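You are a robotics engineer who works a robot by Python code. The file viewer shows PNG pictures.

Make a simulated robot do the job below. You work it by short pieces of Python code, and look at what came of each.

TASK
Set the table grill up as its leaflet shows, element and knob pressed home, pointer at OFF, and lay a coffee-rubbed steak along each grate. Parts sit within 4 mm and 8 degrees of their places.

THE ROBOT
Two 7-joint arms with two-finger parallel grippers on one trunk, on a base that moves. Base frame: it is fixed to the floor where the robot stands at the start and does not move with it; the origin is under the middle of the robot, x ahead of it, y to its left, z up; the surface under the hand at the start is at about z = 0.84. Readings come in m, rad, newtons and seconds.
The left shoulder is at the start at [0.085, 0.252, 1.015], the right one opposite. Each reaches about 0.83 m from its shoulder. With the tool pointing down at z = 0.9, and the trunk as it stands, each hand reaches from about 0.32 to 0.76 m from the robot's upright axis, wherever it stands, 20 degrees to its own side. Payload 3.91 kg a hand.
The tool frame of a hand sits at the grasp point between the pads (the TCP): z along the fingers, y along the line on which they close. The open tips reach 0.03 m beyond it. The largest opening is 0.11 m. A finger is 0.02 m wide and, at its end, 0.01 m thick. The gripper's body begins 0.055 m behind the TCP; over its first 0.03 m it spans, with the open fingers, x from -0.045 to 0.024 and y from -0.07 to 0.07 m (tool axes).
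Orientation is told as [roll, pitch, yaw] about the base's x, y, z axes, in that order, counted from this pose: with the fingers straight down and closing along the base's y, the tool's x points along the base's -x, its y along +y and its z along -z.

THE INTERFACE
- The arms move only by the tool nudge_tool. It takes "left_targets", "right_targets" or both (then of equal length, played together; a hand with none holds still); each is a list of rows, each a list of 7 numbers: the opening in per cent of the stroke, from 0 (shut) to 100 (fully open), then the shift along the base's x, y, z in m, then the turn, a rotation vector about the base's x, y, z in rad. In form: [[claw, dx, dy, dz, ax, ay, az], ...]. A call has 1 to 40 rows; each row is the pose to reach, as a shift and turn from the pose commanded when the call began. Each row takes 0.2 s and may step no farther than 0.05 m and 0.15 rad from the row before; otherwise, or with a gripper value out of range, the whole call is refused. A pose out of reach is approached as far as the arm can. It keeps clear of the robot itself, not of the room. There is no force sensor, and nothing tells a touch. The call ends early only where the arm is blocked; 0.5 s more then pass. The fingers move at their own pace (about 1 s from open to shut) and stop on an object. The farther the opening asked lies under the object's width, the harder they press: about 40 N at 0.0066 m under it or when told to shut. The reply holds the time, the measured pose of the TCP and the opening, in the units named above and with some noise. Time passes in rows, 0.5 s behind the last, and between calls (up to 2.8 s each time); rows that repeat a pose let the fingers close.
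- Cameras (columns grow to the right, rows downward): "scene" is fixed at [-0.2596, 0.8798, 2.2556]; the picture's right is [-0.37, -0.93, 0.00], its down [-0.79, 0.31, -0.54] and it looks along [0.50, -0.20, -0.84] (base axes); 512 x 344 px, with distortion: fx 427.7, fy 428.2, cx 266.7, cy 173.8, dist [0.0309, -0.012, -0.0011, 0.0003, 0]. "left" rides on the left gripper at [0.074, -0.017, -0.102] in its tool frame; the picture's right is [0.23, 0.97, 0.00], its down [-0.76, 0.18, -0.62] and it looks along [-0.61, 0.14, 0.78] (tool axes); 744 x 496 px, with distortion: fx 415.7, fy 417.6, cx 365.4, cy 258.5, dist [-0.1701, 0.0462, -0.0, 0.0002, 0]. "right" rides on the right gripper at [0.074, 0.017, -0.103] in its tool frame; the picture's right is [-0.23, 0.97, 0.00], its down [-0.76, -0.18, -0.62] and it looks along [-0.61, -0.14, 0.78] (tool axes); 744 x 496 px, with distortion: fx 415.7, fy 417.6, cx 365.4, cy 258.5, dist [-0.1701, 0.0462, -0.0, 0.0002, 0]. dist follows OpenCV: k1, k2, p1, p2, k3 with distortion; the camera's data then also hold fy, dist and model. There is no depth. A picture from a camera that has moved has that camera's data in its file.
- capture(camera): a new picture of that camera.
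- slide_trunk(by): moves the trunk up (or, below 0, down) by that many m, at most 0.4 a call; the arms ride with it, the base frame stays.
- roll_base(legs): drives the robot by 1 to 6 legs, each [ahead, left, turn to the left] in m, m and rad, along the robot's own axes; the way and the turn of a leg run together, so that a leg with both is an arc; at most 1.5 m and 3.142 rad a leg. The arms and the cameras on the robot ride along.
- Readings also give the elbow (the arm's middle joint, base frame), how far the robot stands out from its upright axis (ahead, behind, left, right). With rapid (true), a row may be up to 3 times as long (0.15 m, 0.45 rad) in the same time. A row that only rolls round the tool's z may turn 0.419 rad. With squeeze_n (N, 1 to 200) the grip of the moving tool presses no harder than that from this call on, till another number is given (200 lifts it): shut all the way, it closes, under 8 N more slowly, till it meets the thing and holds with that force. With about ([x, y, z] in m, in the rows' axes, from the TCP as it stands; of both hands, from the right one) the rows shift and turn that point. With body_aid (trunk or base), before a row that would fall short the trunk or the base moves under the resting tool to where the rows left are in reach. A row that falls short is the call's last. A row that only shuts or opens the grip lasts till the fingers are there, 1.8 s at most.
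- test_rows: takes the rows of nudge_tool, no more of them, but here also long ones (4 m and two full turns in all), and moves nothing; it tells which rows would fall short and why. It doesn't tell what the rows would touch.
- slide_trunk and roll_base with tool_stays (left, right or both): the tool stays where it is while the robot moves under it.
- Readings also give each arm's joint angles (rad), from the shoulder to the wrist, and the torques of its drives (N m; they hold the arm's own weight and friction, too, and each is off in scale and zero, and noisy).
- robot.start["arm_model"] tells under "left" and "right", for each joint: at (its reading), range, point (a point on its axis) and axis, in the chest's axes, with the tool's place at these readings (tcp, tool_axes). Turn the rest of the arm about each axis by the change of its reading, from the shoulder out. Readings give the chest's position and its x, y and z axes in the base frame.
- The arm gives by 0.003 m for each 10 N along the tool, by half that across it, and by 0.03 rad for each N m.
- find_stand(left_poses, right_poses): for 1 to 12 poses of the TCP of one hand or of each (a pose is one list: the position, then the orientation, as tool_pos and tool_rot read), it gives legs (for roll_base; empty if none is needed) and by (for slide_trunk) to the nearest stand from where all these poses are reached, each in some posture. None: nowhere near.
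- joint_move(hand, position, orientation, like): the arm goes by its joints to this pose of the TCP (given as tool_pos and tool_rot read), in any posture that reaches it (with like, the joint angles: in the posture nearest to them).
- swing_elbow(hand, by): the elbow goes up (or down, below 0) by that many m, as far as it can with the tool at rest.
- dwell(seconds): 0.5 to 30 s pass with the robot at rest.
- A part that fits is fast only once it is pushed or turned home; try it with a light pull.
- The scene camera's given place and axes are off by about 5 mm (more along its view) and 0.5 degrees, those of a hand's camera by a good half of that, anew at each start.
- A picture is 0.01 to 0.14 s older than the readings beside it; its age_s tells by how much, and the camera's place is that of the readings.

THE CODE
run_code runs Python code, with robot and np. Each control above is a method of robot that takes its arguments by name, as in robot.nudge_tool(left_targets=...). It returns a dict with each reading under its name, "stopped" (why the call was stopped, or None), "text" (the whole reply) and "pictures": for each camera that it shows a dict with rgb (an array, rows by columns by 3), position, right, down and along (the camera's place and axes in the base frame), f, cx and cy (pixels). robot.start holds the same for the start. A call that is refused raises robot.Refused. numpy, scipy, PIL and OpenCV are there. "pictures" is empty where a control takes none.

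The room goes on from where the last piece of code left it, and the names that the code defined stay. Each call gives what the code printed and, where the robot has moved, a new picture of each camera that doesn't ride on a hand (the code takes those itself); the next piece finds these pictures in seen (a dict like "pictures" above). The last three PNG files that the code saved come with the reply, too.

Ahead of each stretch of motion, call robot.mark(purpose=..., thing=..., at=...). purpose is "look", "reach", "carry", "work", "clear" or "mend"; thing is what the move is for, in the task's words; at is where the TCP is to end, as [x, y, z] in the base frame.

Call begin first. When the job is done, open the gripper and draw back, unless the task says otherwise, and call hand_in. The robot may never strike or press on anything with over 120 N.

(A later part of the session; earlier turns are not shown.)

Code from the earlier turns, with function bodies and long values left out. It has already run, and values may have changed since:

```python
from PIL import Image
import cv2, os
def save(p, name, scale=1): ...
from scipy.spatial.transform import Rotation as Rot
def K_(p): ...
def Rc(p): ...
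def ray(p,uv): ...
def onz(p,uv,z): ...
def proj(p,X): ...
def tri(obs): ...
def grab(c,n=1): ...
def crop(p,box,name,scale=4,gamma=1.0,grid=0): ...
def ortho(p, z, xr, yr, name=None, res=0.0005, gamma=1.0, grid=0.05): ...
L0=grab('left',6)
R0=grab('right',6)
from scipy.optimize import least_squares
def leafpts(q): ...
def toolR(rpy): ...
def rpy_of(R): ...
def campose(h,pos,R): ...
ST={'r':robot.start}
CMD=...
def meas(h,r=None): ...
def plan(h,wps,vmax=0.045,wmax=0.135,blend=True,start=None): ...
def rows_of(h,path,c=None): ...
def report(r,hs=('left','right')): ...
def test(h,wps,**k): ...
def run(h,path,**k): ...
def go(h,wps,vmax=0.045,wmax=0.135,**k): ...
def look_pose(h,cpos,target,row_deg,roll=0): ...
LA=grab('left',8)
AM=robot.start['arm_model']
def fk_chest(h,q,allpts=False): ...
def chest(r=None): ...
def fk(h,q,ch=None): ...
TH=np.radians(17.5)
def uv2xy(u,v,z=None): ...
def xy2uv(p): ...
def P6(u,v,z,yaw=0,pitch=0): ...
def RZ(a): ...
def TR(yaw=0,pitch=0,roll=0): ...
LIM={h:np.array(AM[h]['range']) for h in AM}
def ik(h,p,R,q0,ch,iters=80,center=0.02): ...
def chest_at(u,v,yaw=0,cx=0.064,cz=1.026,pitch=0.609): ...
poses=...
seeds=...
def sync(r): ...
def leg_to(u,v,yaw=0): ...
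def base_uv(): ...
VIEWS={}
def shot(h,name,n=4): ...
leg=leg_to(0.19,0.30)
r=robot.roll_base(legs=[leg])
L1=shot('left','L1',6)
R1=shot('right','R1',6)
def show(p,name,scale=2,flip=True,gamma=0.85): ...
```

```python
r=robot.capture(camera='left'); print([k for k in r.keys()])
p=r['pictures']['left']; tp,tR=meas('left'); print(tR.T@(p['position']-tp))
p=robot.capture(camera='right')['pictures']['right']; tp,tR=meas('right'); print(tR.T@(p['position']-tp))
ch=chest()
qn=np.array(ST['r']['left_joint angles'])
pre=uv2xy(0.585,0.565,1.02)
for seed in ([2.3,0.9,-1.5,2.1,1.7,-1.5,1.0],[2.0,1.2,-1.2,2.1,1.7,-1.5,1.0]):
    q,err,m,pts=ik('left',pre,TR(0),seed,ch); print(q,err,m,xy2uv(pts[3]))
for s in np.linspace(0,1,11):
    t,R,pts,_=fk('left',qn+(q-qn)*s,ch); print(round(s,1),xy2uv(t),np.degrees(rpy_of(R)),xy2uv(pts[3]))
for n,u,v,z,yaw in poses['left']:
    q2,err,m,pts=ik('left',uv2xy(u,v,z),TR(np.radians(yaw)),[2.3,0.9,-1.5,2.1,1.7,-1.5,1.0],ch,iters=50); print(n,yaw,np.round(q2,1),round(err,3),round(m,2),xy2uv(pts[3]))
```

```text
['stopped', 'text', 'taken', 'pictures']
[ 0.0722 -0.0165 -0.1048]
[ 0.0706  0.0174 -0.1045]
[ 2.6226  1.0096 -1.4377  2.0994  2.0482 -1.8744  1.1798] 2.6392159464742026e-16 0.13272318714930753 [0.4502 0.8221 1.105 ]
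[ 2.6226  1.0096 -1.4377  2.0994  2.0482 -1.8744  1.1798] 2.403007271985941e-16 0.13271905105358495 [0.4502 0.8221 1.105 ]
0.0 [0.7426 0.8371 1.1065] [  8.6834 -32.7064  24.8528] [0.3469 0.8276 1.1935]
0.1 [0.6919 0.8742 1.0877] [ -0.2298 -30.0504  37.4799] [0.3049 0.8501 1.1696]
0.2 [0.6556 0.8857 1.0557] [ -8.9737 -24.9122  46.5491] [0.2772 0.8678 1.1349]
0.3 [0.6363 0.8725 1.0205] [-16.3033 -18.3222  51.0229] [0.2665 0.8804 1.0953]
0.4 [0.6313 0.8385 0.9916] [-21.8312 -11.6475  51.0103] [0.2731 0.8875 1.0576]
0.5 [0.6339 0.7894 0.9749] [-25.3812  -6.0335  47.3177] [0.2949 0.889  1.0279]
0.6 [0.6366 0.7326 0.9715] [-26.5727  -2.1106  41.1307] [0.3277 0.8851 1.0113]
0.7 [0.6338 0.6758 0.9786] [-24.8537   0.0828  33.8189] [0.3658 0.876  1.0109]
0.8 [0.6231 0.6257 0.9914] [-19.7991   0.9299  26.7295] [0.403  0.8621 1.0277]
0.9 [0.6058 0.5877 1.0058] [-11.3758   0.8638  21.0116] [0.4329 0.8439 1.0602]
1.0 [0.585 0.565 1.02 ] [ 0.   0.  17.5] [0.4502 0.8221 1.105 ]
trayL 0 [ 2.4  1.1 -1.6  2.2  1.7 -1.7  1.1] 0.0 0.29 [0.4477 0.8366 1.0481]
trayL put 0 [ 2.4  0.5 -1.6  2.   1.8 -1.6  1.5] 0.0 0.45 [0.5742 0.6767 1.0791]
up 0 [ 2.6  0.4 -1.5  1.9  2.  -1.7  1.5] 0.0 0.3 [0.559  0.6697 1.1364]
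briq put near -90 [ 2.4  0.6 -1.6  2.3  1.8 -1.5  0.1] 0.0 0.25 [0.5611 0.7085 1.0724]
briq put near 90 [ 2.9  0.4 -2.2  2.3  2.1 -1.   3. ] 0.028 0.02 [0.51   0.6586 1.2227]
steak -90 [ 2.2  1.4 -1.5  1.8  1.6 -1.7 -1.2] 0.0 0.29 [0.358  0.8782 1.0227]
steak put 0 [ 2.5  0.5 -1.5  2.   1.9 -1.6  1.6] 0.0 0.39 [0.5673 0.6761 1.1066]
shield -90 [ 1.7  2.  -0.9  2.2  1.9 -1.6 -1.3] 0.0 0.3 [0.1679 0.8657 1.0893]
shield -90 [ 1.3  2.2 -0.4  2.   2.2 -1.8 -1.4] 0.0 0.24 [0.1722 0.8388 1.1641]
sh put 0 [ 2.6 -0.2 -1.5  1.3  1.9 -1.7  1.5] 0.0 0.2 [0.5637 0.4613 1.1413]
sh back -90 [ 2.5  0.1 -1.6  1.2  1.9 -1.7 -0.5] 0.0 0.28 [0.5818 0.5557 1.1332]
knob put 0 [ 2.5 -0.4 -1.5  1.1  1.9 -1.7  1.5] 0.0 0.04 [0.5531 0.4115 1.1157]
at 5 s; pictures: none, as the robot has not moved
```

```python
for h in ('left','right'):
    ps=[robot.capture(camera=h)['pictures'][h] for i in range(6)]
    print(h,np.array([p['position'] for p in ps]),np.array([p['along'] for p in ps]).std(0))
pre=uv2xy(0.585,0.565,1.01)
q,err,m,pts=ik('left',pre,TR(0),[2.3,0.9,-1.5,2.1,1.7,-1.5,1.0],ch); print(q)
robot.mark(purpose='reach',thing='left tray',at=pre.tolist())
r=robot.joint_move(hand='left',position=pre.tolist(),orientation=[0,0,float(TH)],like=q.tolist())
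CMD['left']['p']=pre.copy(); CMD['left']['R']=TR(0); report(r); print(r['text'])
L2=shot('left','L2',6); show(L2,'l.png',flip=False)
tp,tR=meas('left'); print(tR.T@(L2['position']-tp))
p=robot.capture(camera='right')['pictures']['right']; tp,tR=meas('right'); print(tR.T@(p['position']-tp))
```

```text
left [[0.3669 0.9434 1.1513]
 [0.3669 0.9434 1.1513]
 [0.3669 0.9434 1.1513]
 [0.3669 0.9434 1.1513]
 [0.3669 0.9434 1.1513]
 [0.3669 0.9434 1.1513]] [0. 0. 0.]
right [[0.4095 0.5081 1.2684]
 [0.4095 0.5081 1.2684]
 [0.4095 0.5081 1.2684]
 [0.4095 0.5081 1.2684]
 [0.4095 0.5081 1.2684]
 [0.4095 0.5081 1.2684]] [0. 0. 0.]
[ 2.6038  1.0189 -1.4437  2.1191  2.0299 -1.8574  1.1814]
left pos [0.3872 0.715  1.0109] rpy [-0.004  0.001  0.303] w 0.1099 err mm [-0.8  0.2  0.9] deg [-0.24 -0.01 -0.14]
   q [ 2.585  1.023 -1.424  2.122  2.03  -1.862  1.182] tau [10.8  -3.89  6.99 -1.9   0.22  0.07 -0.08]
right pos [0.482  0.5128 1.164 ] rpy [0.    0.    0.306] w 0.11 err mm [-0.1  0.   0.1] deg [0. 0. 0.]
   q [ 2.78   0.    -1.288  1.185 -1.068  2.011 -1.754] tau [15.21  4.72  6.04 -1.57 -0.06 -0.31 -0.17]
t: 10.8
left_tool_pos: [0.3872, 0.715, 1.0109]
left_tool_rot: [-0.004, 0.001, 0.303]
left_gripper_width: 0.1099
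left_joint angles: [2.585, 1.023, -1.424, 2.122, 2.03, -1.862, 1.182]
left_joint torques: [10.8, -3.89, 6.99, -1.9, 0.22, 0.07, -0.08]
left_elbow: [0.1814, 0.9227, 1.098]
right_tool_pos: [0.482, 0.5128, 1.164]
right_tool_rot: [0.0, 0.0, 0.306]
right_gripper_width: 0.11
right_joint angles: [2.78, 0.0, -1.288, 1.185, -1.068, 2.011, -1.754]
right_joint torques: [15.21, 4.72, 6.04, -1.57, -0.06, -0.31, -0.17]
right_elbow: [0.4923, 0.2384, 1.2103]
trunk travel left (down, up): [-0.275, 0.239]
robot x, y, heading: [0.0853, 0.3434, 0.308]
stands out: [0.476, 0.319, 0.589, 0.313]
chest position: [0.1499, 0.3661, 1.0265]
chest axes: [[0.782, 0.2472, -0.5722], [-0.3015, 0.9535, -0.0001], [0.5455, 0.1726, 0.8201]]
[ 0.0721 -0.0167 -0.1021]
[ 0.0706  0.0174 -0.1045]
at 11 s; pictures: scene, l.png
```

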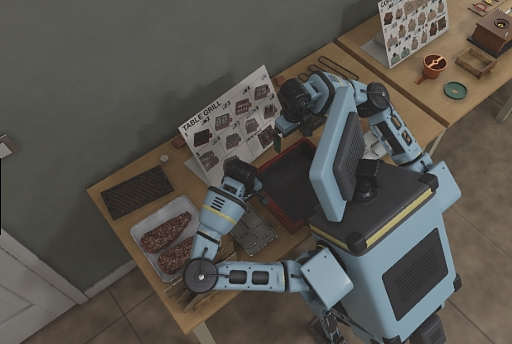

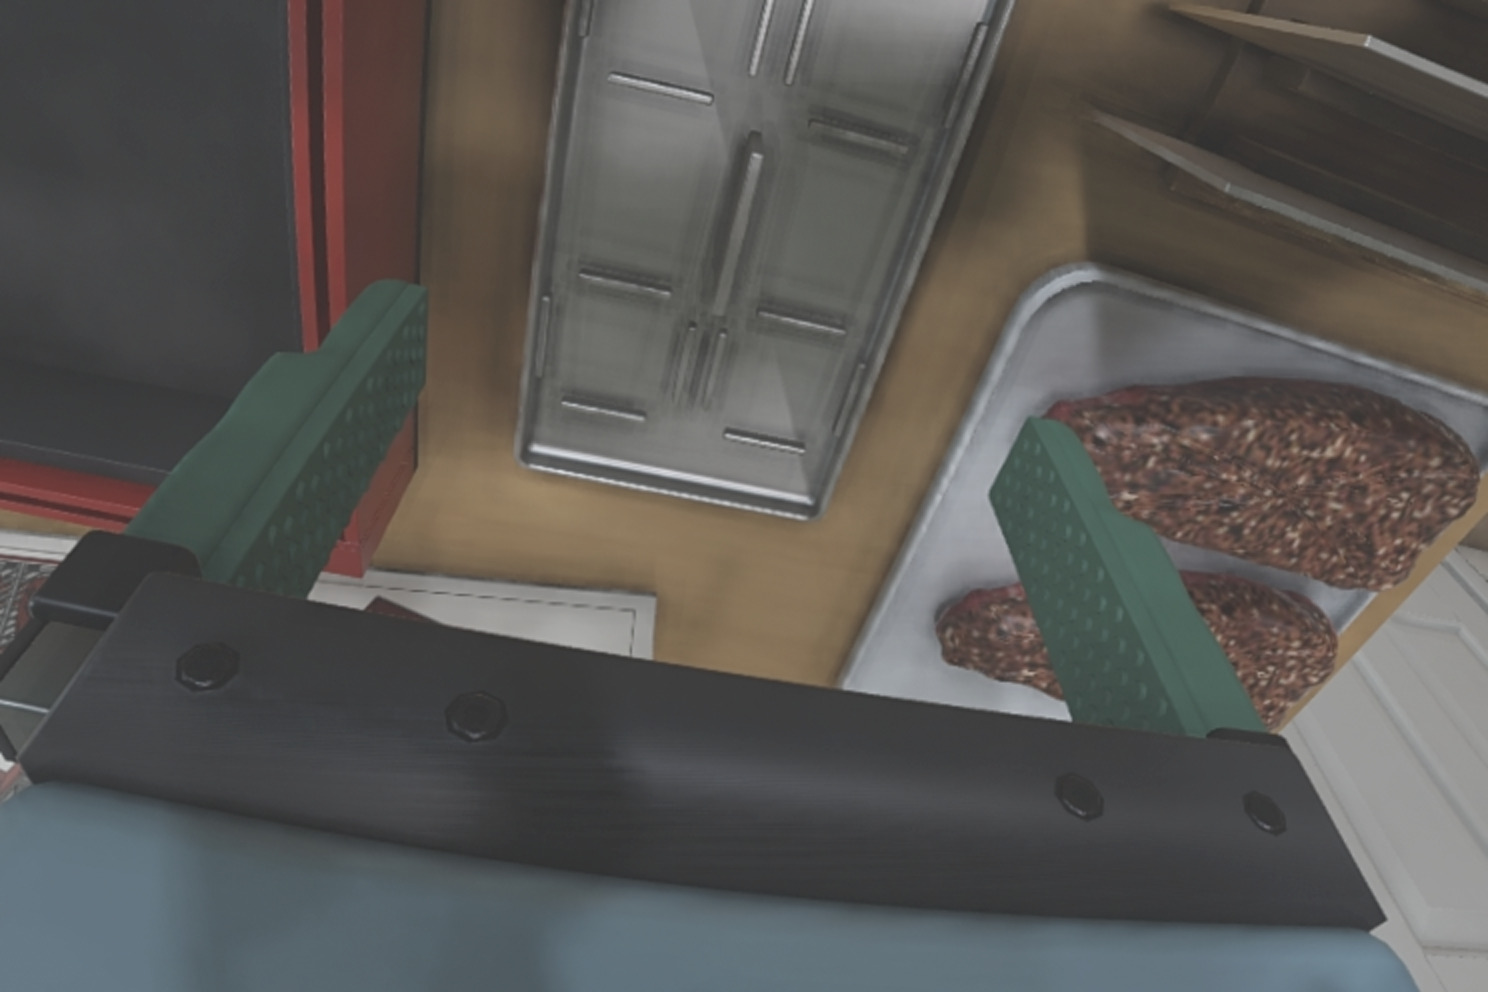

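```python
crop(L0,(480,0,730,260),'a.png',5,0.7,grid=20)
crop(R1,(470,0,690,160),'b.png',6,0.7,grid=20)
crop(L2,(130,0,520,310),'c.png',4,0.7,grid=20)
```

```text
at 11 s; pictures: a.png, b.png, c.png
```

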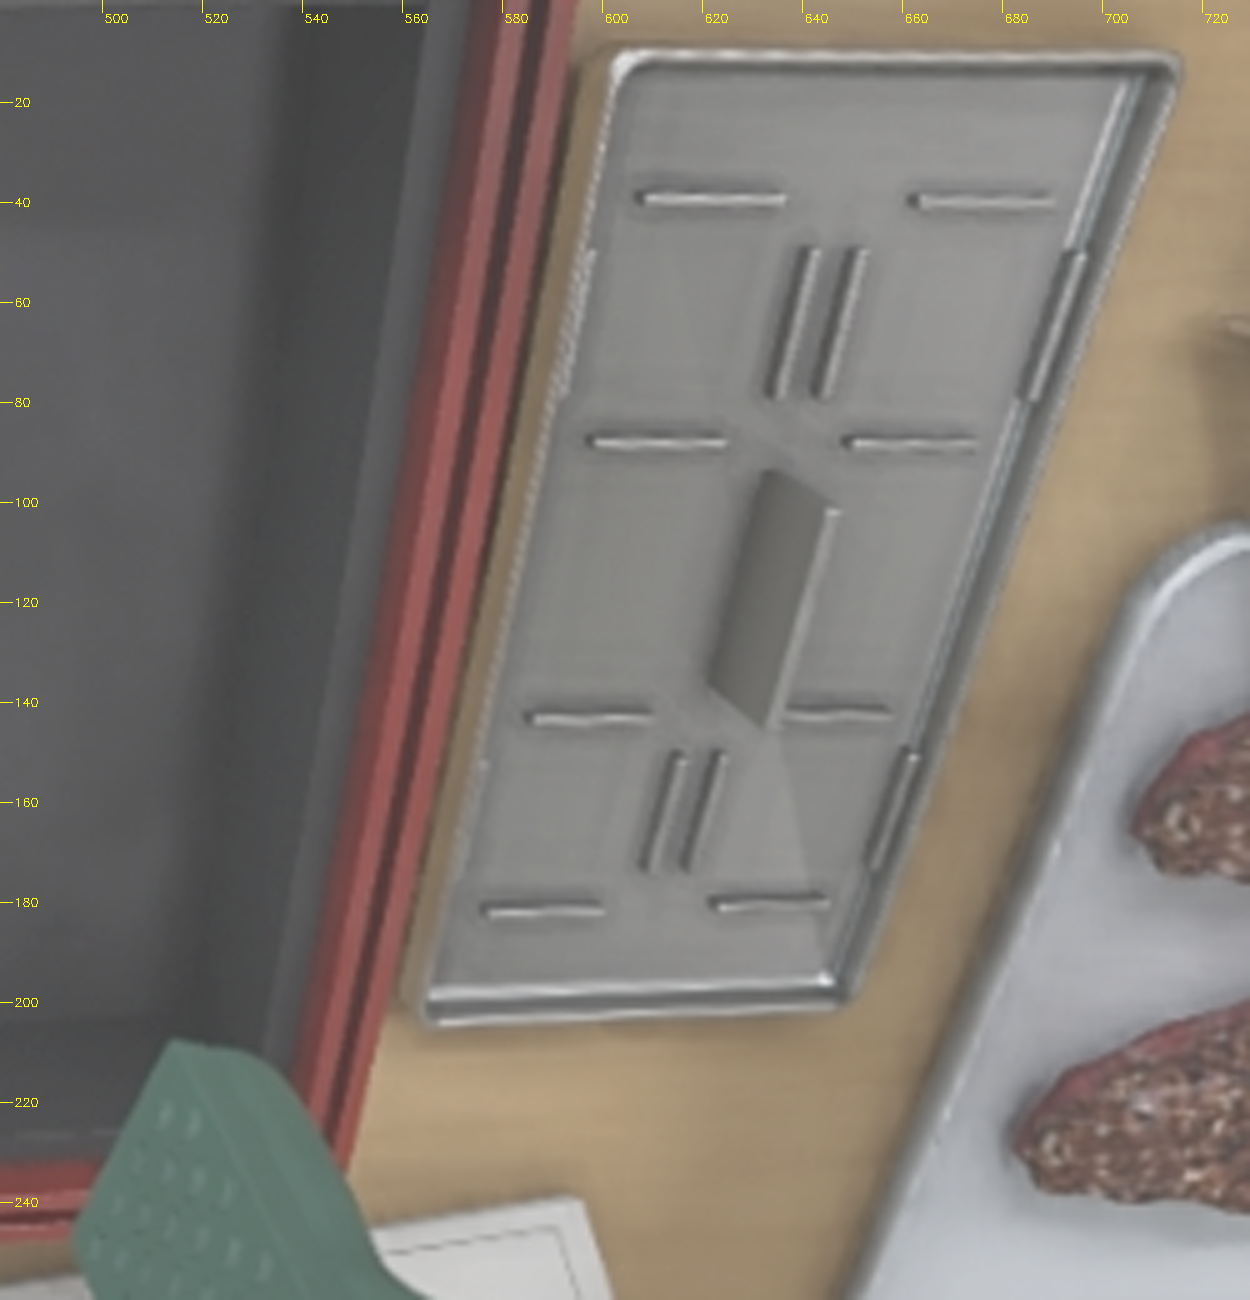

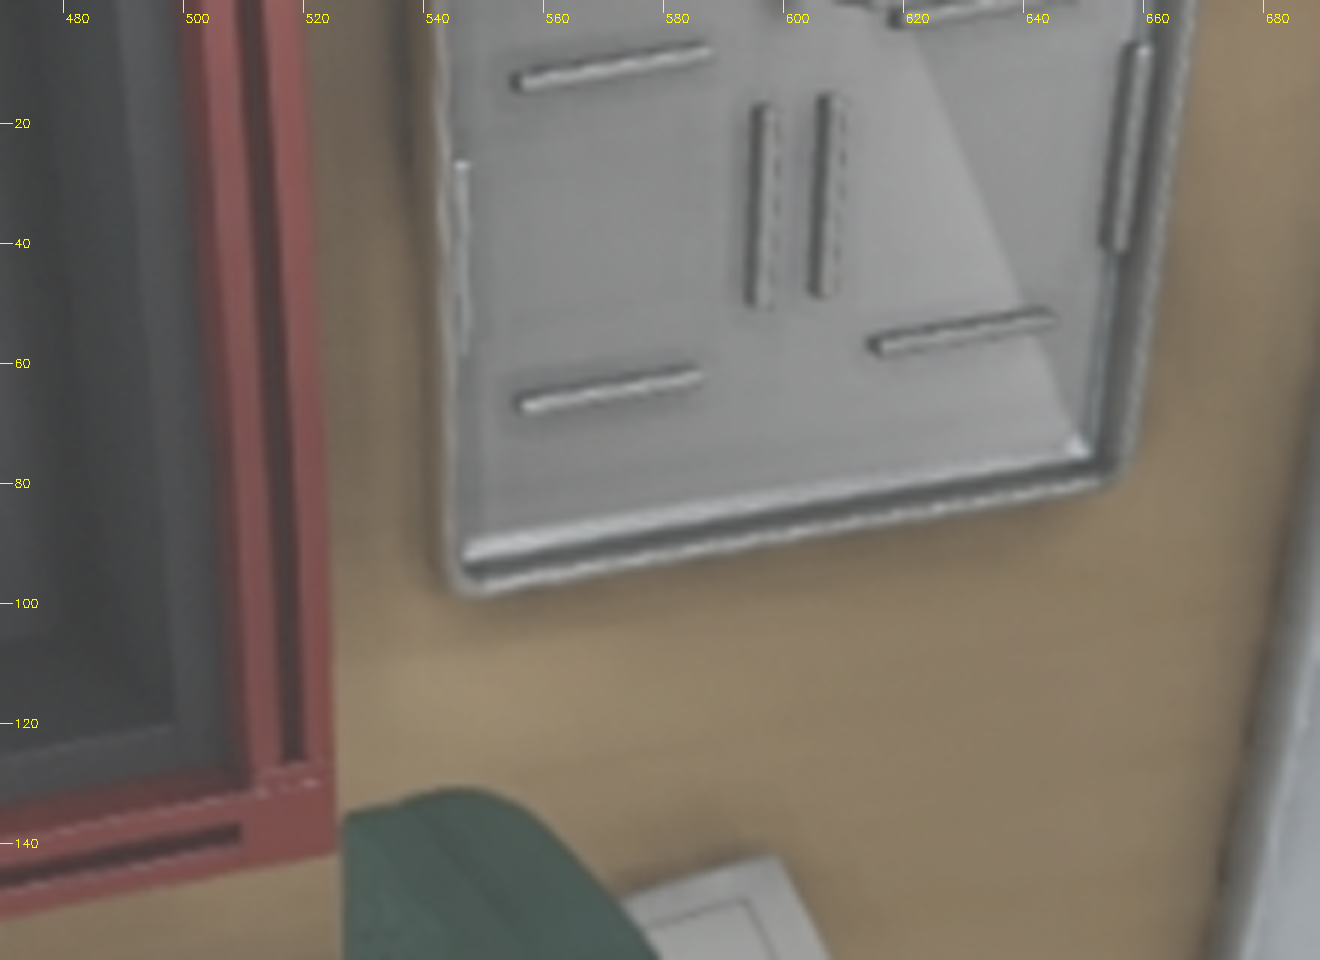

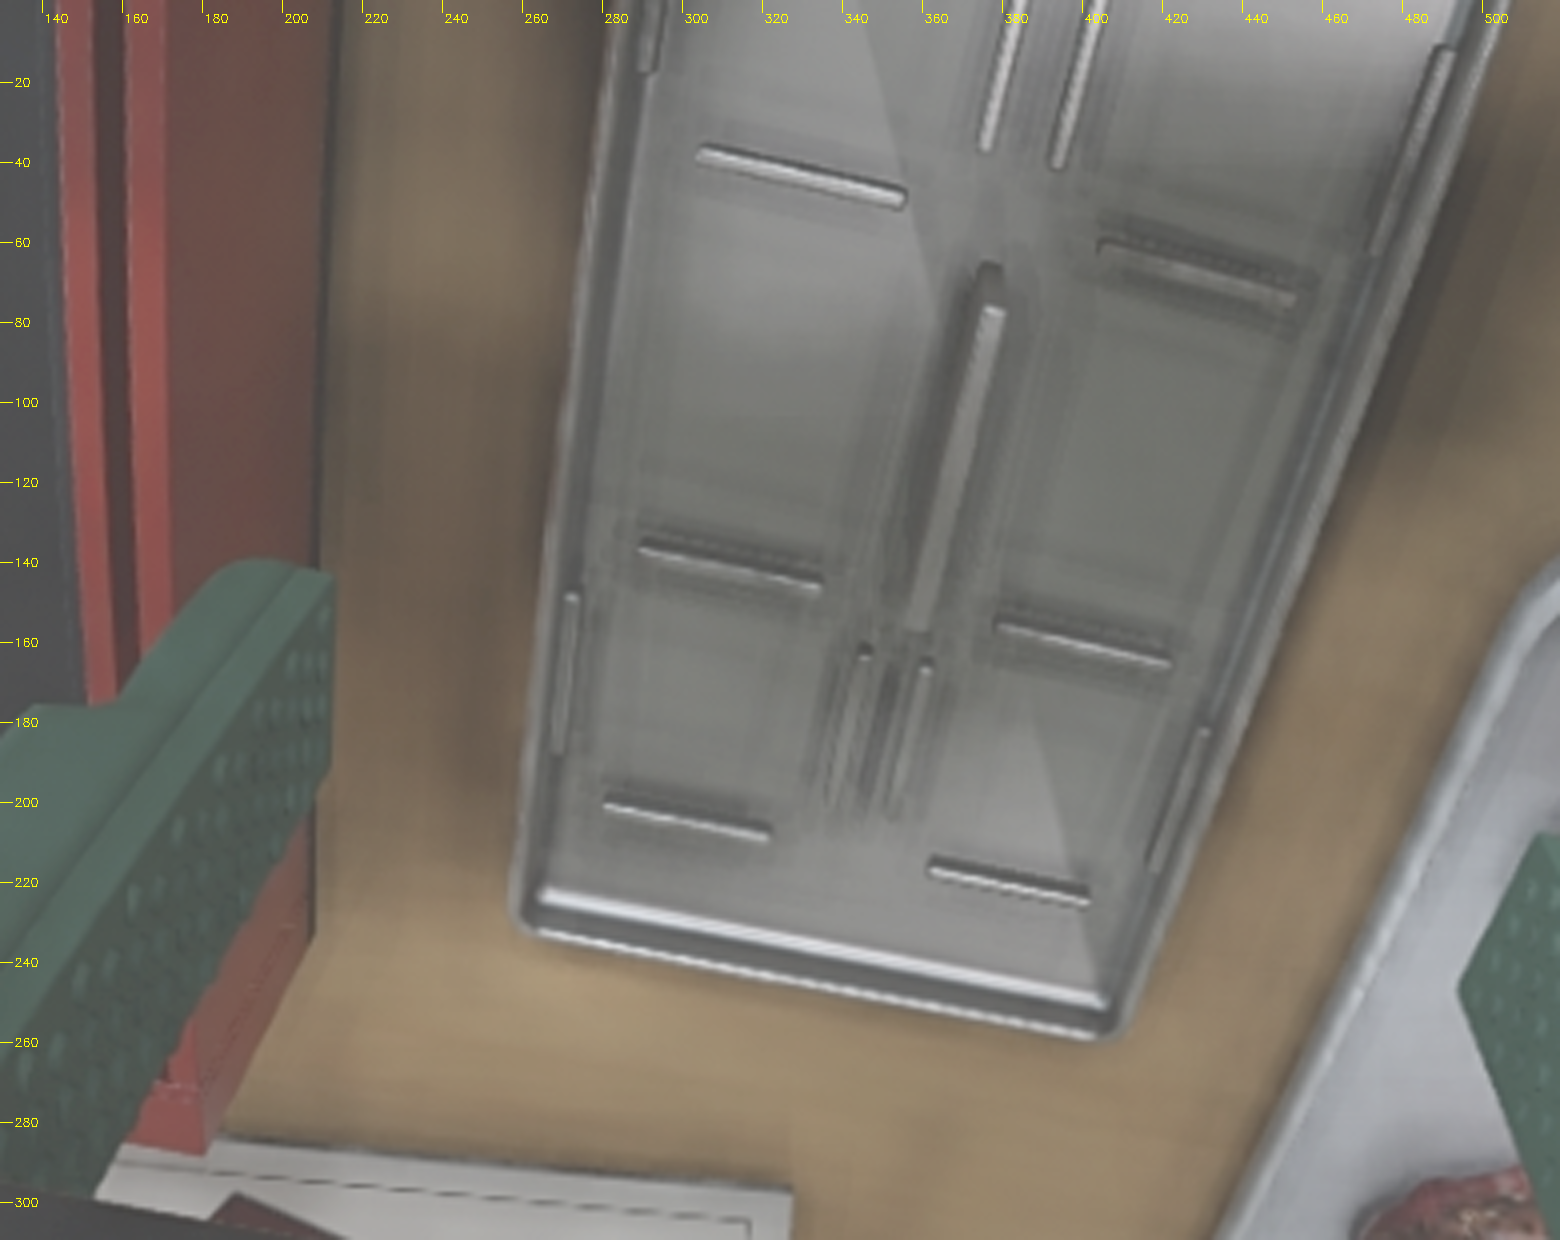

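```python
OBS={}
def add(view,box,s,**pts):
    for k,(X,Y) in pts.items(): OBS.setdefault(k,{})[view]=np.array([box[0]+X/s-.5,box[1]+Y/s-.5])
add('L0',(190,0),5,SFR=(65,560),SBR=(152,864),SiFR=(91,584),SiBR=(165,836),RBR=(506,1298),NFo=(351,622),NBo=(410,873),NFi=(416,615),NBi=(471,866),GRb=(520,1243),GBr=(565,1276),NfB=(529,796),LedBR=(588,1196),LedNB=(515,838))
add('R1',(85,0),6,SFR=(88,313),SBR=(301,720),SiFR=(128,339),SiBR=(305,680),RBR=(848,1243),NFo=(373,269),NBo=(540,623),NFi=(453,241),NBi=(619,595),GRb=(836,1151),GBr=(906,1190),NfB=(728,515),NfoB=(612,553),LedBR=(918,1075),LedNB=(692,560))
add('R0',(590,0),6,SBR=(260,793),SiFR=(217,443),SiBR=(281,748),RBR=(772,1175),NFo=(724,324),NBo=(746,641),NFi=(814,287),NBi=(825,606),GRb=(803,1093),GBr=(851,1112),NfB=(746,522),NfoB=(619,578),LedNB=(820,563))
add('L0',(480,0),5,r2R=(659,441),r2L=(912,442),r3R=(591,717),r4R=(544,909),r4L=(771,902),tabF=(833,512),tabB=(771,729),LBLi=(556,1229),LBL=(581,1197))
add('R1',(470,0),6,r3R=(614,66),r4R=(611,390),r4L=(964,333),LBLi=(748,901),LBL=(777,856),RBL=(340,853))
add('L2',(130,0),4,r2R=(802,174),r2L=(1198,272),r3R=(730,565),r4R=(687,820),r4L=(1010,884),tabF=(994,308),tabB=(917,631),LBLi=(750,1221),LBL=(793,1190),RBL=(205,1156))
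MOUNT={h:np.zeros(6) for h in ('left','right','scene')}
VERR={}
def corr(p,m=None,e=None):
    m=MOUNT[p['hand']] if m is None else m
    q=dict(p); M=Rc(p); q['position']=np.array(p['position'])+M.T@m[:3]
    M=Rot.from_rotvec(m[3:]).as_matrix()@M
    if e is not None:
        q['position']=q['position']+e[:3]; M=M@Rot.from_rotvec(e[3:]).as_matrix()
    q['right'],q['down'],q['along']=M; return q
def V(name): return corr(VIEWS[name],None,VERR.get(name))
PTS={}
def BA(verbose=True,sp=0.0004,sr=0.0007):
    names=[k for k in OBS if len(OBS[k])>=2]; vs=sorted({v for k in names for v in OBS[k]}); hs=['left','right','scene']
    X0=[tri([(V(v),uv) for v,uv in OBS[k].items()])[0] for k in names]
    x0=np.r_[np.concatenate([MOUNT[h] for h in hs]),np.zeros(6*len(vs)),np.ravel(X0)]
    idx={v:[i for i,k in enumerate(names) if v in OBS[k]] for v in vs}
    uvs={v:np.array([OBS[names[i]][v] for i in idx[v]]) for v in vs}
    def f(x,det=False):
        m={h:x[6*i:6*i+6] for i,h in enumerate(hs)}; E=x[18:18+6*len(vs)].reshape(-1,6); X=x[18+6*len(vs):].reshape(-1,3); res=[]; D={}
        for j,v in enumerate(vs):
            c=corr(VIEWS[v],m[VIEWS[v]['hand']],E[j]); d=proj(c,X[idx[v]]).reshape(-1,2)-uvs[v]; res.append(d.ravel()/0.5); D[v]=d
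        if det: return D
        res.append((E/np.array([sp]*3+[sr]*3)).ravel())
        for h in hs: res.append(m[h]/(np.array([.002]*3+[.004]*3)*(2 if h=='scene' else 1)))
        return np.concatenate(res)
    s=least_squares(f,x0,loss='soft_l1',f_scale=2,x_scale=1e-3)
    x=s.x
    for i,h in enumerate(hs): MOUNT[h]=x[6*i:6*i+6]
    for j,v in enumerate(vs): VERR[v]=x[18+6*j:24+6*j]
    for k,X in zip(names,x[18+6*len(vs):].reshape(-1,3)): PTS[k]=X
    D=f(x,True)
    if verbose:
        for h in hs[:2]: print(h,'mount mm',MOUNT[h][:3]*1000,'deg',np.degrees(MOUNT[h][3:]))
        for v in vs:
            e=np.linalg.norm(D[v],axis=1); print(v,'rms %.2f'%np.sqrt((e**2).mean()),'verr',np.round(VERR[v]*1000,1),[names[idx[v][i]] for i in np.where(e>1.3)[0]])
    return names
for k in BA(): print(k,xy2uv(PTS[k]))
for h,t in (('left',[0.074,-0.017,-0.102]),('right',[0.074,0.017,-0.103])):
    p=campose(h,[0,0,0],np.eye(3)); p['position']=np.array(t); p['hand']=h; p=corr(p)
    print(h,proj(p,[[.01,-.055,.03],[-.01,-.055,.03],[.01,.055,.03],[-.01,.055,.03]]))
a=np.hstack([L2['rgb'][125:215,170:230],L2['rgb'][190:280,480:540],R1['rgb'][185:275,190:250],R1['rgb'][115:205,515:575]])
crop(dict(rgb=a),(0,0,240,90),'a.png',8,0.6,grid=10)
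```

```text
left mount mm [ 0.5887  0.1212 -2.4291] deg [ 0.1359 -0.1457  0.1138]
right mount mm [-0.1826  0.2493  2.9007] deg [ 0.0913  0.0892 -0.0491]
L0 rms 0.29 verr [ 0.1 -0.1  0.   0.1  0.1  0. ] []
L2 rms 0.19 verr [-0.2  0.1  0.  -0.1 -0.  -0.1] []
R0 rms 0.25 verr [-0.1  0.1  0.1 -0.2 -0.1 -0.2] []
R1 rms 0.26 verr [ 0.2 -0.  -0.1  0.1  0.2  0.2] []
SFR [0.5521 0.1078 0.8829]
SBR [0.6209 0.1082 0.8831]
SiFR [0.5574 0.1126 0.8839]
SiBR [0.6145 0.113  0.8835]
RBR [0.7216 0.1748 0.915 ]
NFo [0.5593 0.1734 0.916 ]
NBo [0.6118 0.1739 0.9157]
NFi [0.5596 0.1859 0.9161]
NBi [0.6118 0.1867 0.9152]
GRb [0.7051 0.1806 0.9156]
GBr [0.7146 0.1893 0.9159]
NfB [0.611  0.1945 0.8859]
LedBR [0.6985 0.1964 0.9087]
LedNB [0.6122 0.1941 0.9036]
NfoB [0.6111 0.1734 0.8847]
r2R [0.5612 0.5387 0.8513]
r2L [0.5613 0.6004 0.8508]
r3R [0.6259 0.5386 0.8504]
r4R [0.6769 0.5387 0.8507]
r4L [0.6769 0.6006 0.8506]
tabF [0.5688 0.5695 0.874 ]
tabB [0.6198 0.5701 0.8737]
LBLi [0.7741 0.5666 0.8538]
LBL [0.769  0.575  0.8472]
RBL [0.719  0.4697 0.9162]
left [[214.1221 139.6572]
 [212.6768 189.0426]
 [508.5306 202.5648]
 [487.8767 243.5941]]
right [[217.2142 200.3893]
 [238.6111 242.7332]
 [520.1936 135.396 ]
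 [521.4833 186.5877]]
at 11 s; pictures: a.png
```

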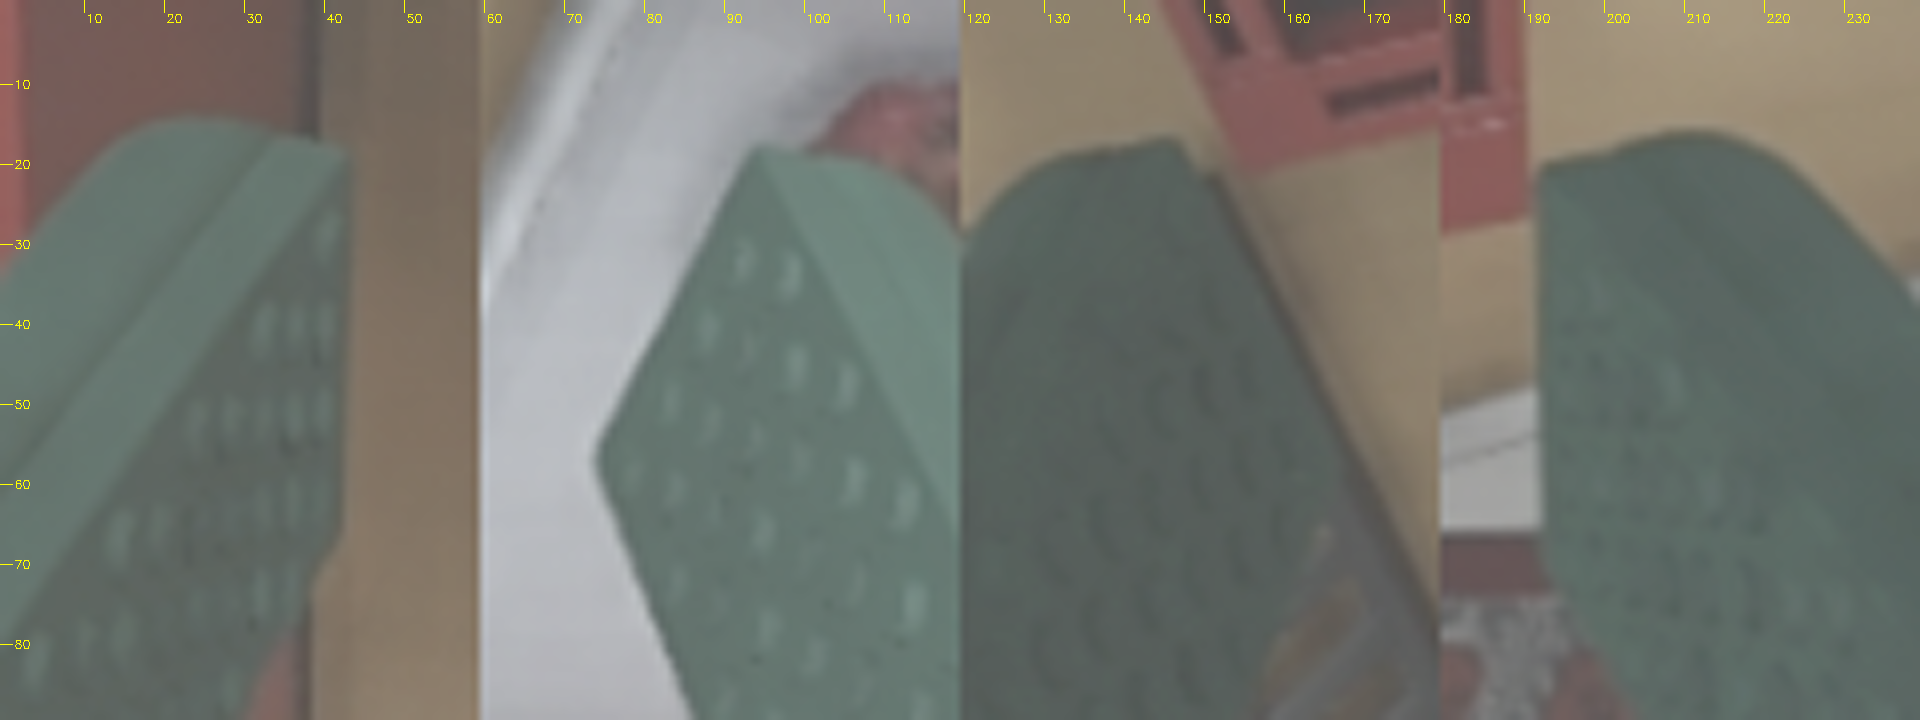

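```python
HY=TH+np.radians(0.5); HC=uv2xy(0.5843,0.3210,0)
def H2W(a,b,z): return HC+RZ(HY)@np.array([a,b,0])+[0,0,z]
def W2H(p): return RZ(-HY)@(np.array(p)-HC)
def HR(yaw=0,pitch=0,roll=0): return RZ(HY)@toolR([np.radians(roll),np.radians(pitch),np.radians(yaw)])
def orthoH(p,z,ar,br,name=None,res=0.00025,gamma=0.7,grid=0.02,polys=(),stretch=False):
    As=np.arange(ar[1],ar[0],-res); Bs=np.arange(br[1],br[0],-res)
    B,A=np.meshgrid(Bs,As)
    P=HC+np.c_[A.ravel(),B.ravel(),np.full(A.size,z)]@RZ(HY).T
    uv=proj(p,P).astype(np.float32); c=(P-p['position'])@Rc(p).T
    uv[(c[:,2]<=0)|((c[:,0]**2+c[:,1]**2)>c[:,2]**2*2.2)]=-100
    im=cv2.remap(p['rgb'],uv[:,0].reshape(A.shape),uv[:,1].reshape(A.shape),cv2.INTER_CUBIC)
    raw=im.copy(); f=im/255.
    if stretch: f=np.clip((f-stretch[0])/(stretch[1]-stretch[0]),0,1)
    im=np.ascontiguousarray((f**gamma*255).astype(np.uint8))
    if grid:
        for x in np.arange(np.ceil(ar[0]/grid-1e-9)*grid,ar[1],grid):
            r=int(round((ar[1]-x)/res)); cv2.putText(im,'%d'%round(x*1000),(2,r-2),0,0.45,(255,255,0),1)
            for y in np.arange(np.ceil(br[0]/grid-1e-9)*grid,br[1],grid):
                cv2.drawMarker(im,(int(round((br[1]-y)/res)),r),(0,255,255),cv2.MARKER_CROSS,5,1)
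        for y in np.arange(np.ceil(br[0]/grid-1e-9)*grid,br[1],grid):
            cv2.putText(im,'%d'%round(y*1000),(int(round((br[1]-y)/res))+2,12),0,0.45,(255,255,0),1)
    for pl in polys:
        q=np.array([[(br[1]-b)/res,(ar[1]-a)/res] for a,b in np.array(pl)[:,:2]]); cv2.polylines(im,[np.round(q*16).astype(np.int32)],True,(0,255,0),1,cv2.LINE_AA,4)
    if name: Image.fromarray(im).save(name); return raw
    return im
for k in PTS: print(k,np.round(W2H(PTS[k])*1000,1))
orthoH(V('L0'),0.858,(-0.12,0.14),(0.16,0.33),'a.png')
orthoH(V('L0'),0.9045,(-0.15,0.15),(-0.22,0.16),'b.png',stretch=(0.12,0.45),gamma=0.8,res=0.0003)
orthoH(V('R1'),0.9045,(-0.08,0.15),(-0.22,0.16),'c.png',stretch=(0.12,0.45),gamma=0.8,res=0.0003)
```

```text
SFR [ -34.1 -212.9  882.9]
SBR [  34.7 -213.1  883.1]
SiFR [ -28.7 -208.2  883.9]
SiBR [  28.4 -208.2  883.5]
RBR [ 136.  -147.4  915. ]
NFo [ -26.3 -147.4  916. ]
NBo [  26.3 -147.3  915.7]
NFi [ -25.9 -134.9  916.1]
NBi [  26.4 -134.5  915.2]
GRb [ 119.6 -141.5  915.6]
GBr [ 129.1 -132.9  915.9]
NfB [  25.6 -126.8  885.9]
LedBR [ 113.1 -125.6  908.7]
LedNB [  26.8 -127.2  903.6]
NfoB [  25.5 -147.8  884.7]
r2R [-21.2 217.9 851.3]
r2L [-20.6 279.6 850.8]
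r3R [ 43.5 217.3 850.4]
r4R [ 94.5 216.9 850.7]
r4L [ 95.  278.8 850.6]
tabF [-13.3 248.7 874. ]
tabB [ 37.7 248.7 873.7]
LBLi [191.9 243.9 853.8]
LBL [186.9 252.4 847.2]
RBL [136.  147.6 916.2]
at 11 s; pictures: a.png, b.png, c.png
```

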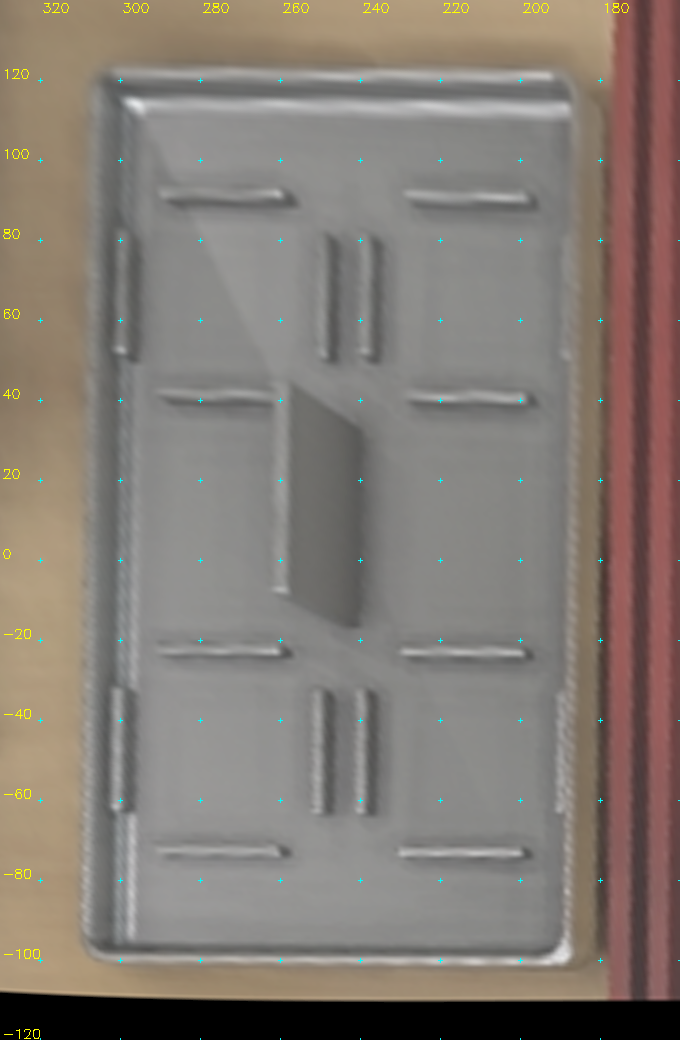

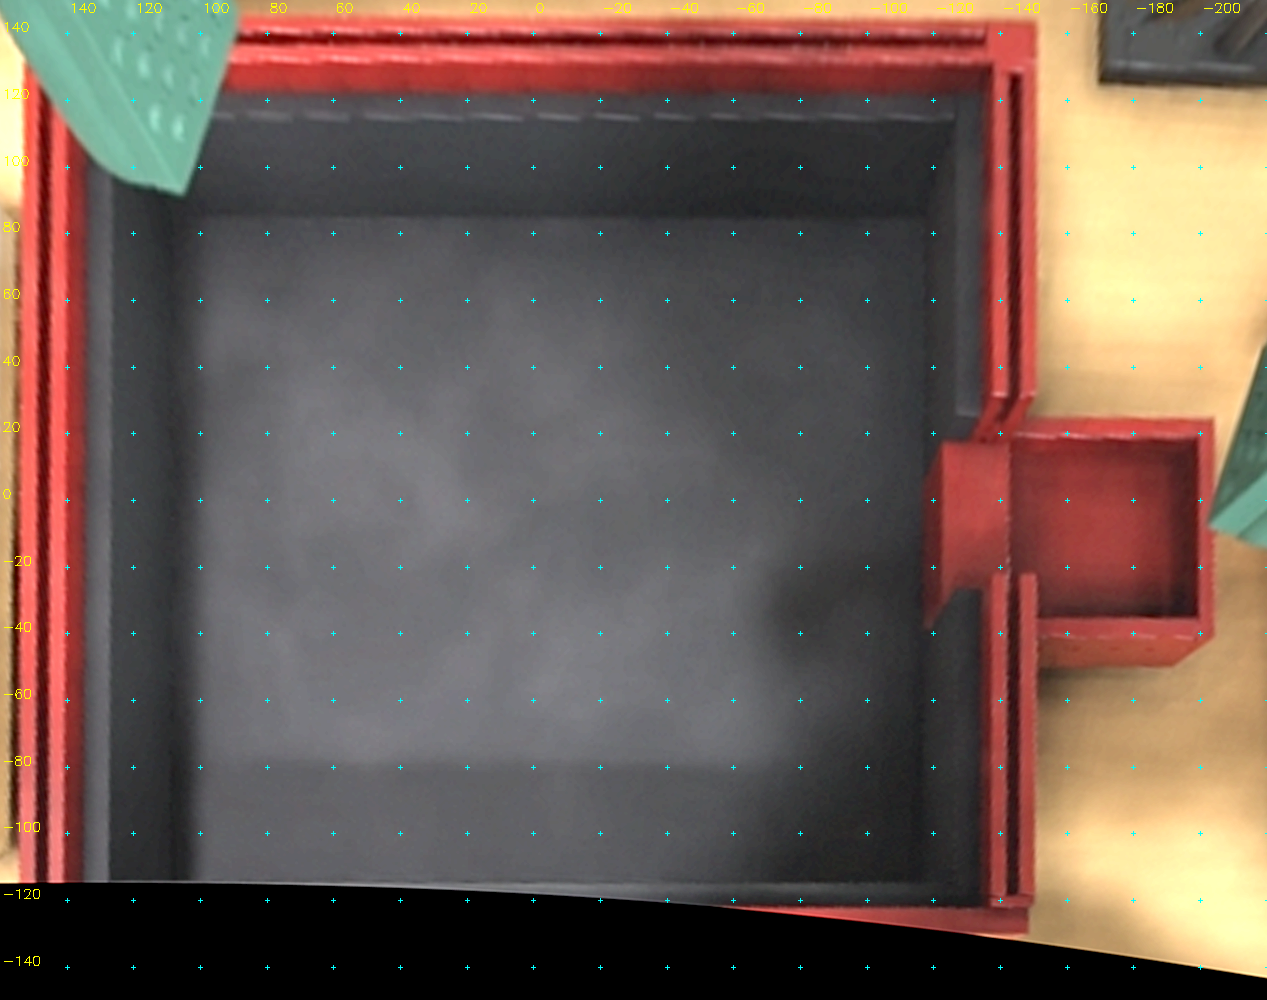

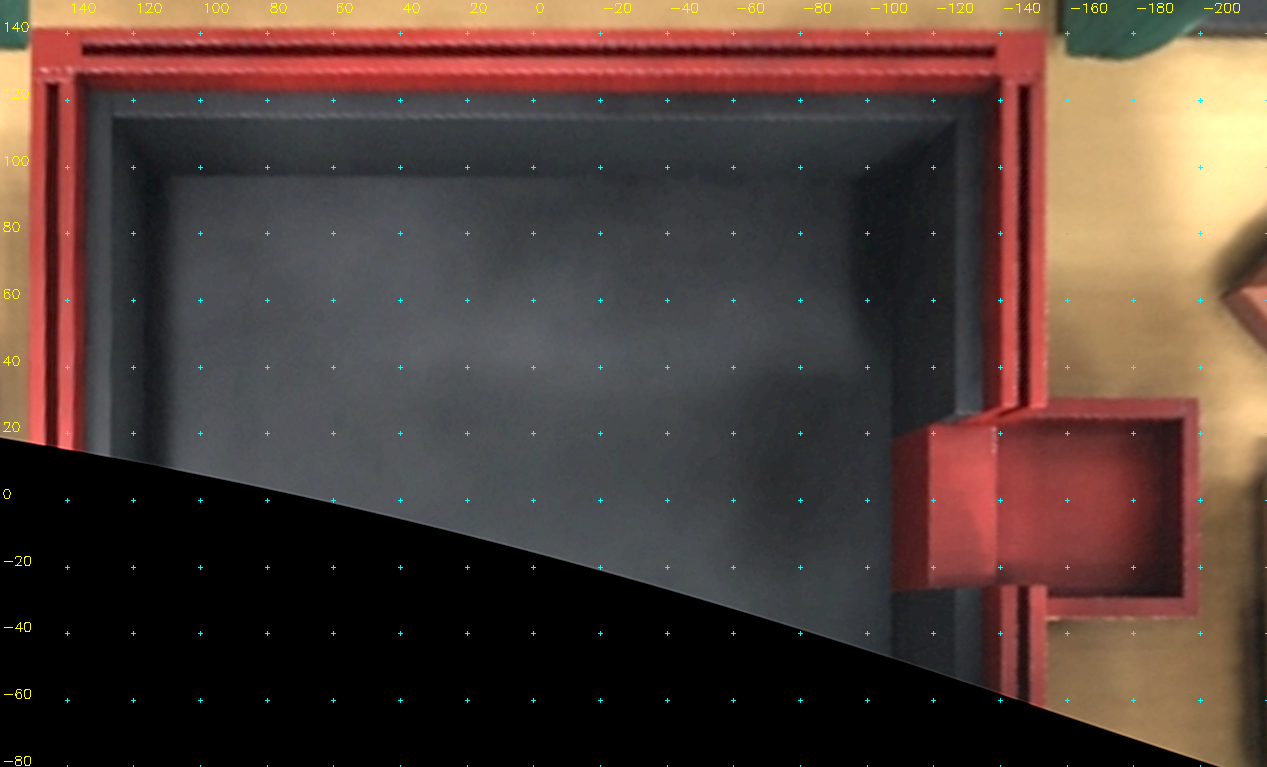

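```python
TIPS={'left':np.array([(212.9,143.6),(212.4,191.4),(514.3,207.8),(493.6,246.8)]),'right':np.array([(216.6,201.8),(237.8,241.3),(526.9,135.3),(527.1,184)])}
TC={}
def calib_tips(g=0.055):
    for h in TIPS:
        p=campose(h,[0,0,0],np.eye(3)); p['position']=np.array([0.074,-0.017,-0.102] if h=='left' else [0.074,0.017,-0.103]); p['hand']=h; p=corr(p)
        def f(x):
            q=dict(p); q['position']=x[:3]; M=Rc(p)@Rot.from_rotvec(x[4:7]).as_matrix(); q['right'],q['down'],q['along']=M
            w=x[3]; return np.r_[(proj(q,[[w,-g,.03],[-w,-g,.03],[w,g,.03],[-w,g,.03]])-TIPS[h]).ravel()/0.5,x[4:7]/0.002]
        s=least_squares(f,np.r_[p['position'],0.01,0,0,0],x_scale=1e-3)
        print(h,'BA cam',p['position'],'tips cam',s.x[:3],'w',s.x[3],'rot',np.degrees(s.x[4:]),np.round(s.fun[:8]*.5,1))
        TC[h]=(s.x[:3],Rc(p)@Rot.from_rotvec(s.x[4:7]).as_matrix())
calib_tips()
def tool_from(c):
    t,M=TC[c['hand']]; R=Rc(c).T@M; return c['position']-R@t,R
for n in ['L1','L2','R1']:
    tp,R=tool_from(V(n)); print(n,(tp-VIEWS[n]['tp'])*1000,np.degrees(Rot.from_matrix(R@VIEWS[n]['tR'].T).as_rotvec()))
for n,h in (('L0','left'),('R0','right')):
    tp,R=tool_from(V(n)); print(n,(tp-robot.start[h+'_tool_pos'])*1000)
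print((tool_from(V('LA'))[0]-[0.558, 0.5323, 1.1065])*1000)
```

```text
left BA cam [ 0.0755 -0.0168 -0.104 ] tips cam [ 0.0745 -0.0176 -0.1   ] w 0.009449150315671086 rot [ 0.0037  0.0107 -0.0133] [ 0.4  0.1 -0.4 -0.1 -0.2 -0.2  0.2  0.2]
right BA cam [ 0.0721  0.0164 -0.1009] tips cam [ 0.0704  0.0151 -0.098 ] w 0.009259718025898525 rot [-0.0017  0.0159 -0.0064] [ 0.4 -0.3 -0.5  0.3 -0.3  0.1  0.3 -0.1]
L1 [-2.7667 -1.2019  6.3225] [ 0.0243  0.0138 -0.1548]
L2 [0.1334 1.2965 3.9128] [-0.1951  0.0711  0.0705]
R1 [1.3985 2.2044 4.3403] [ 0.0066 -0.0562  0.0922]
L0 [0.8642 1.4225 4.3486]
R0 [-0.1851  2.6547  3.4958]
[-2.4409  0.5723  3.2424]
at 11 s; pictures: none, as the robot has not moved
```

```python
g=H2W(0.0116,0.2485,0.883)-[0,0.001,0]
robot.mark(purpose='reach',thing='left tray',at=g.tolist())
r=go('left',[(g+[0,0,0.04],HR(-0.4),28),(g,None,28,0.025)])
L3=shot('left','L3',4); crop(L3,(200,60,540,330),'a.png',5,0.7,grid=20)
def where(name):
    tp,R=tool_from(V(name)); print(name,'tool(cam) H',np.round(W2H(tp)*1000,1),'rpy',np.round(np.degrees(rpy_of(RZ(-HY)@R)),2),'minus reading',np.round(RZ(-HY)@(tp-VIEWS[name]['tp'])*1000,1),'minus cmd',np.round(RZ(-HY)@(tp-CMD[VIEWS[name]['hand']]['p'])*1000,1)); return tp,R
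where('L3')
for k in ['tabF','tabB','r3R','r4R','r4L']: print(k,(proj(V('L3'),PTS[k])-[200,60]+.5)*5)
```

```text
left pos [0.394  0.7218 0.8832] rpy [ 0.004 -0.002  0.306] w 0.0307 err mm [-1.   1.   0.2] deg [ 0.25 -0.04 -0.07]
   q [ 2.372  1.098 -1.571  2.258  1.744 -1.649  1.166] tau [11.27 -2.08  7.12 -1.03  0.13  0.01 -0.19]
L3 tool(cam) H [  9.5 248.4 887.6] rpy [ 0.09  0.11 -0.55] minus reading [-1.2 -0.4  4.4] minus cmd [-1.8  0.9  4.6]
tabF [914.9292 511.7178]
tabB [ 746.897  1130.7304]
r3R [370.1794 928.7922]
r4R [ 324.5903 1335.3112]
r4L [ 931.131  1430.3049]
at 12 s; pictures: scene, a.png
```

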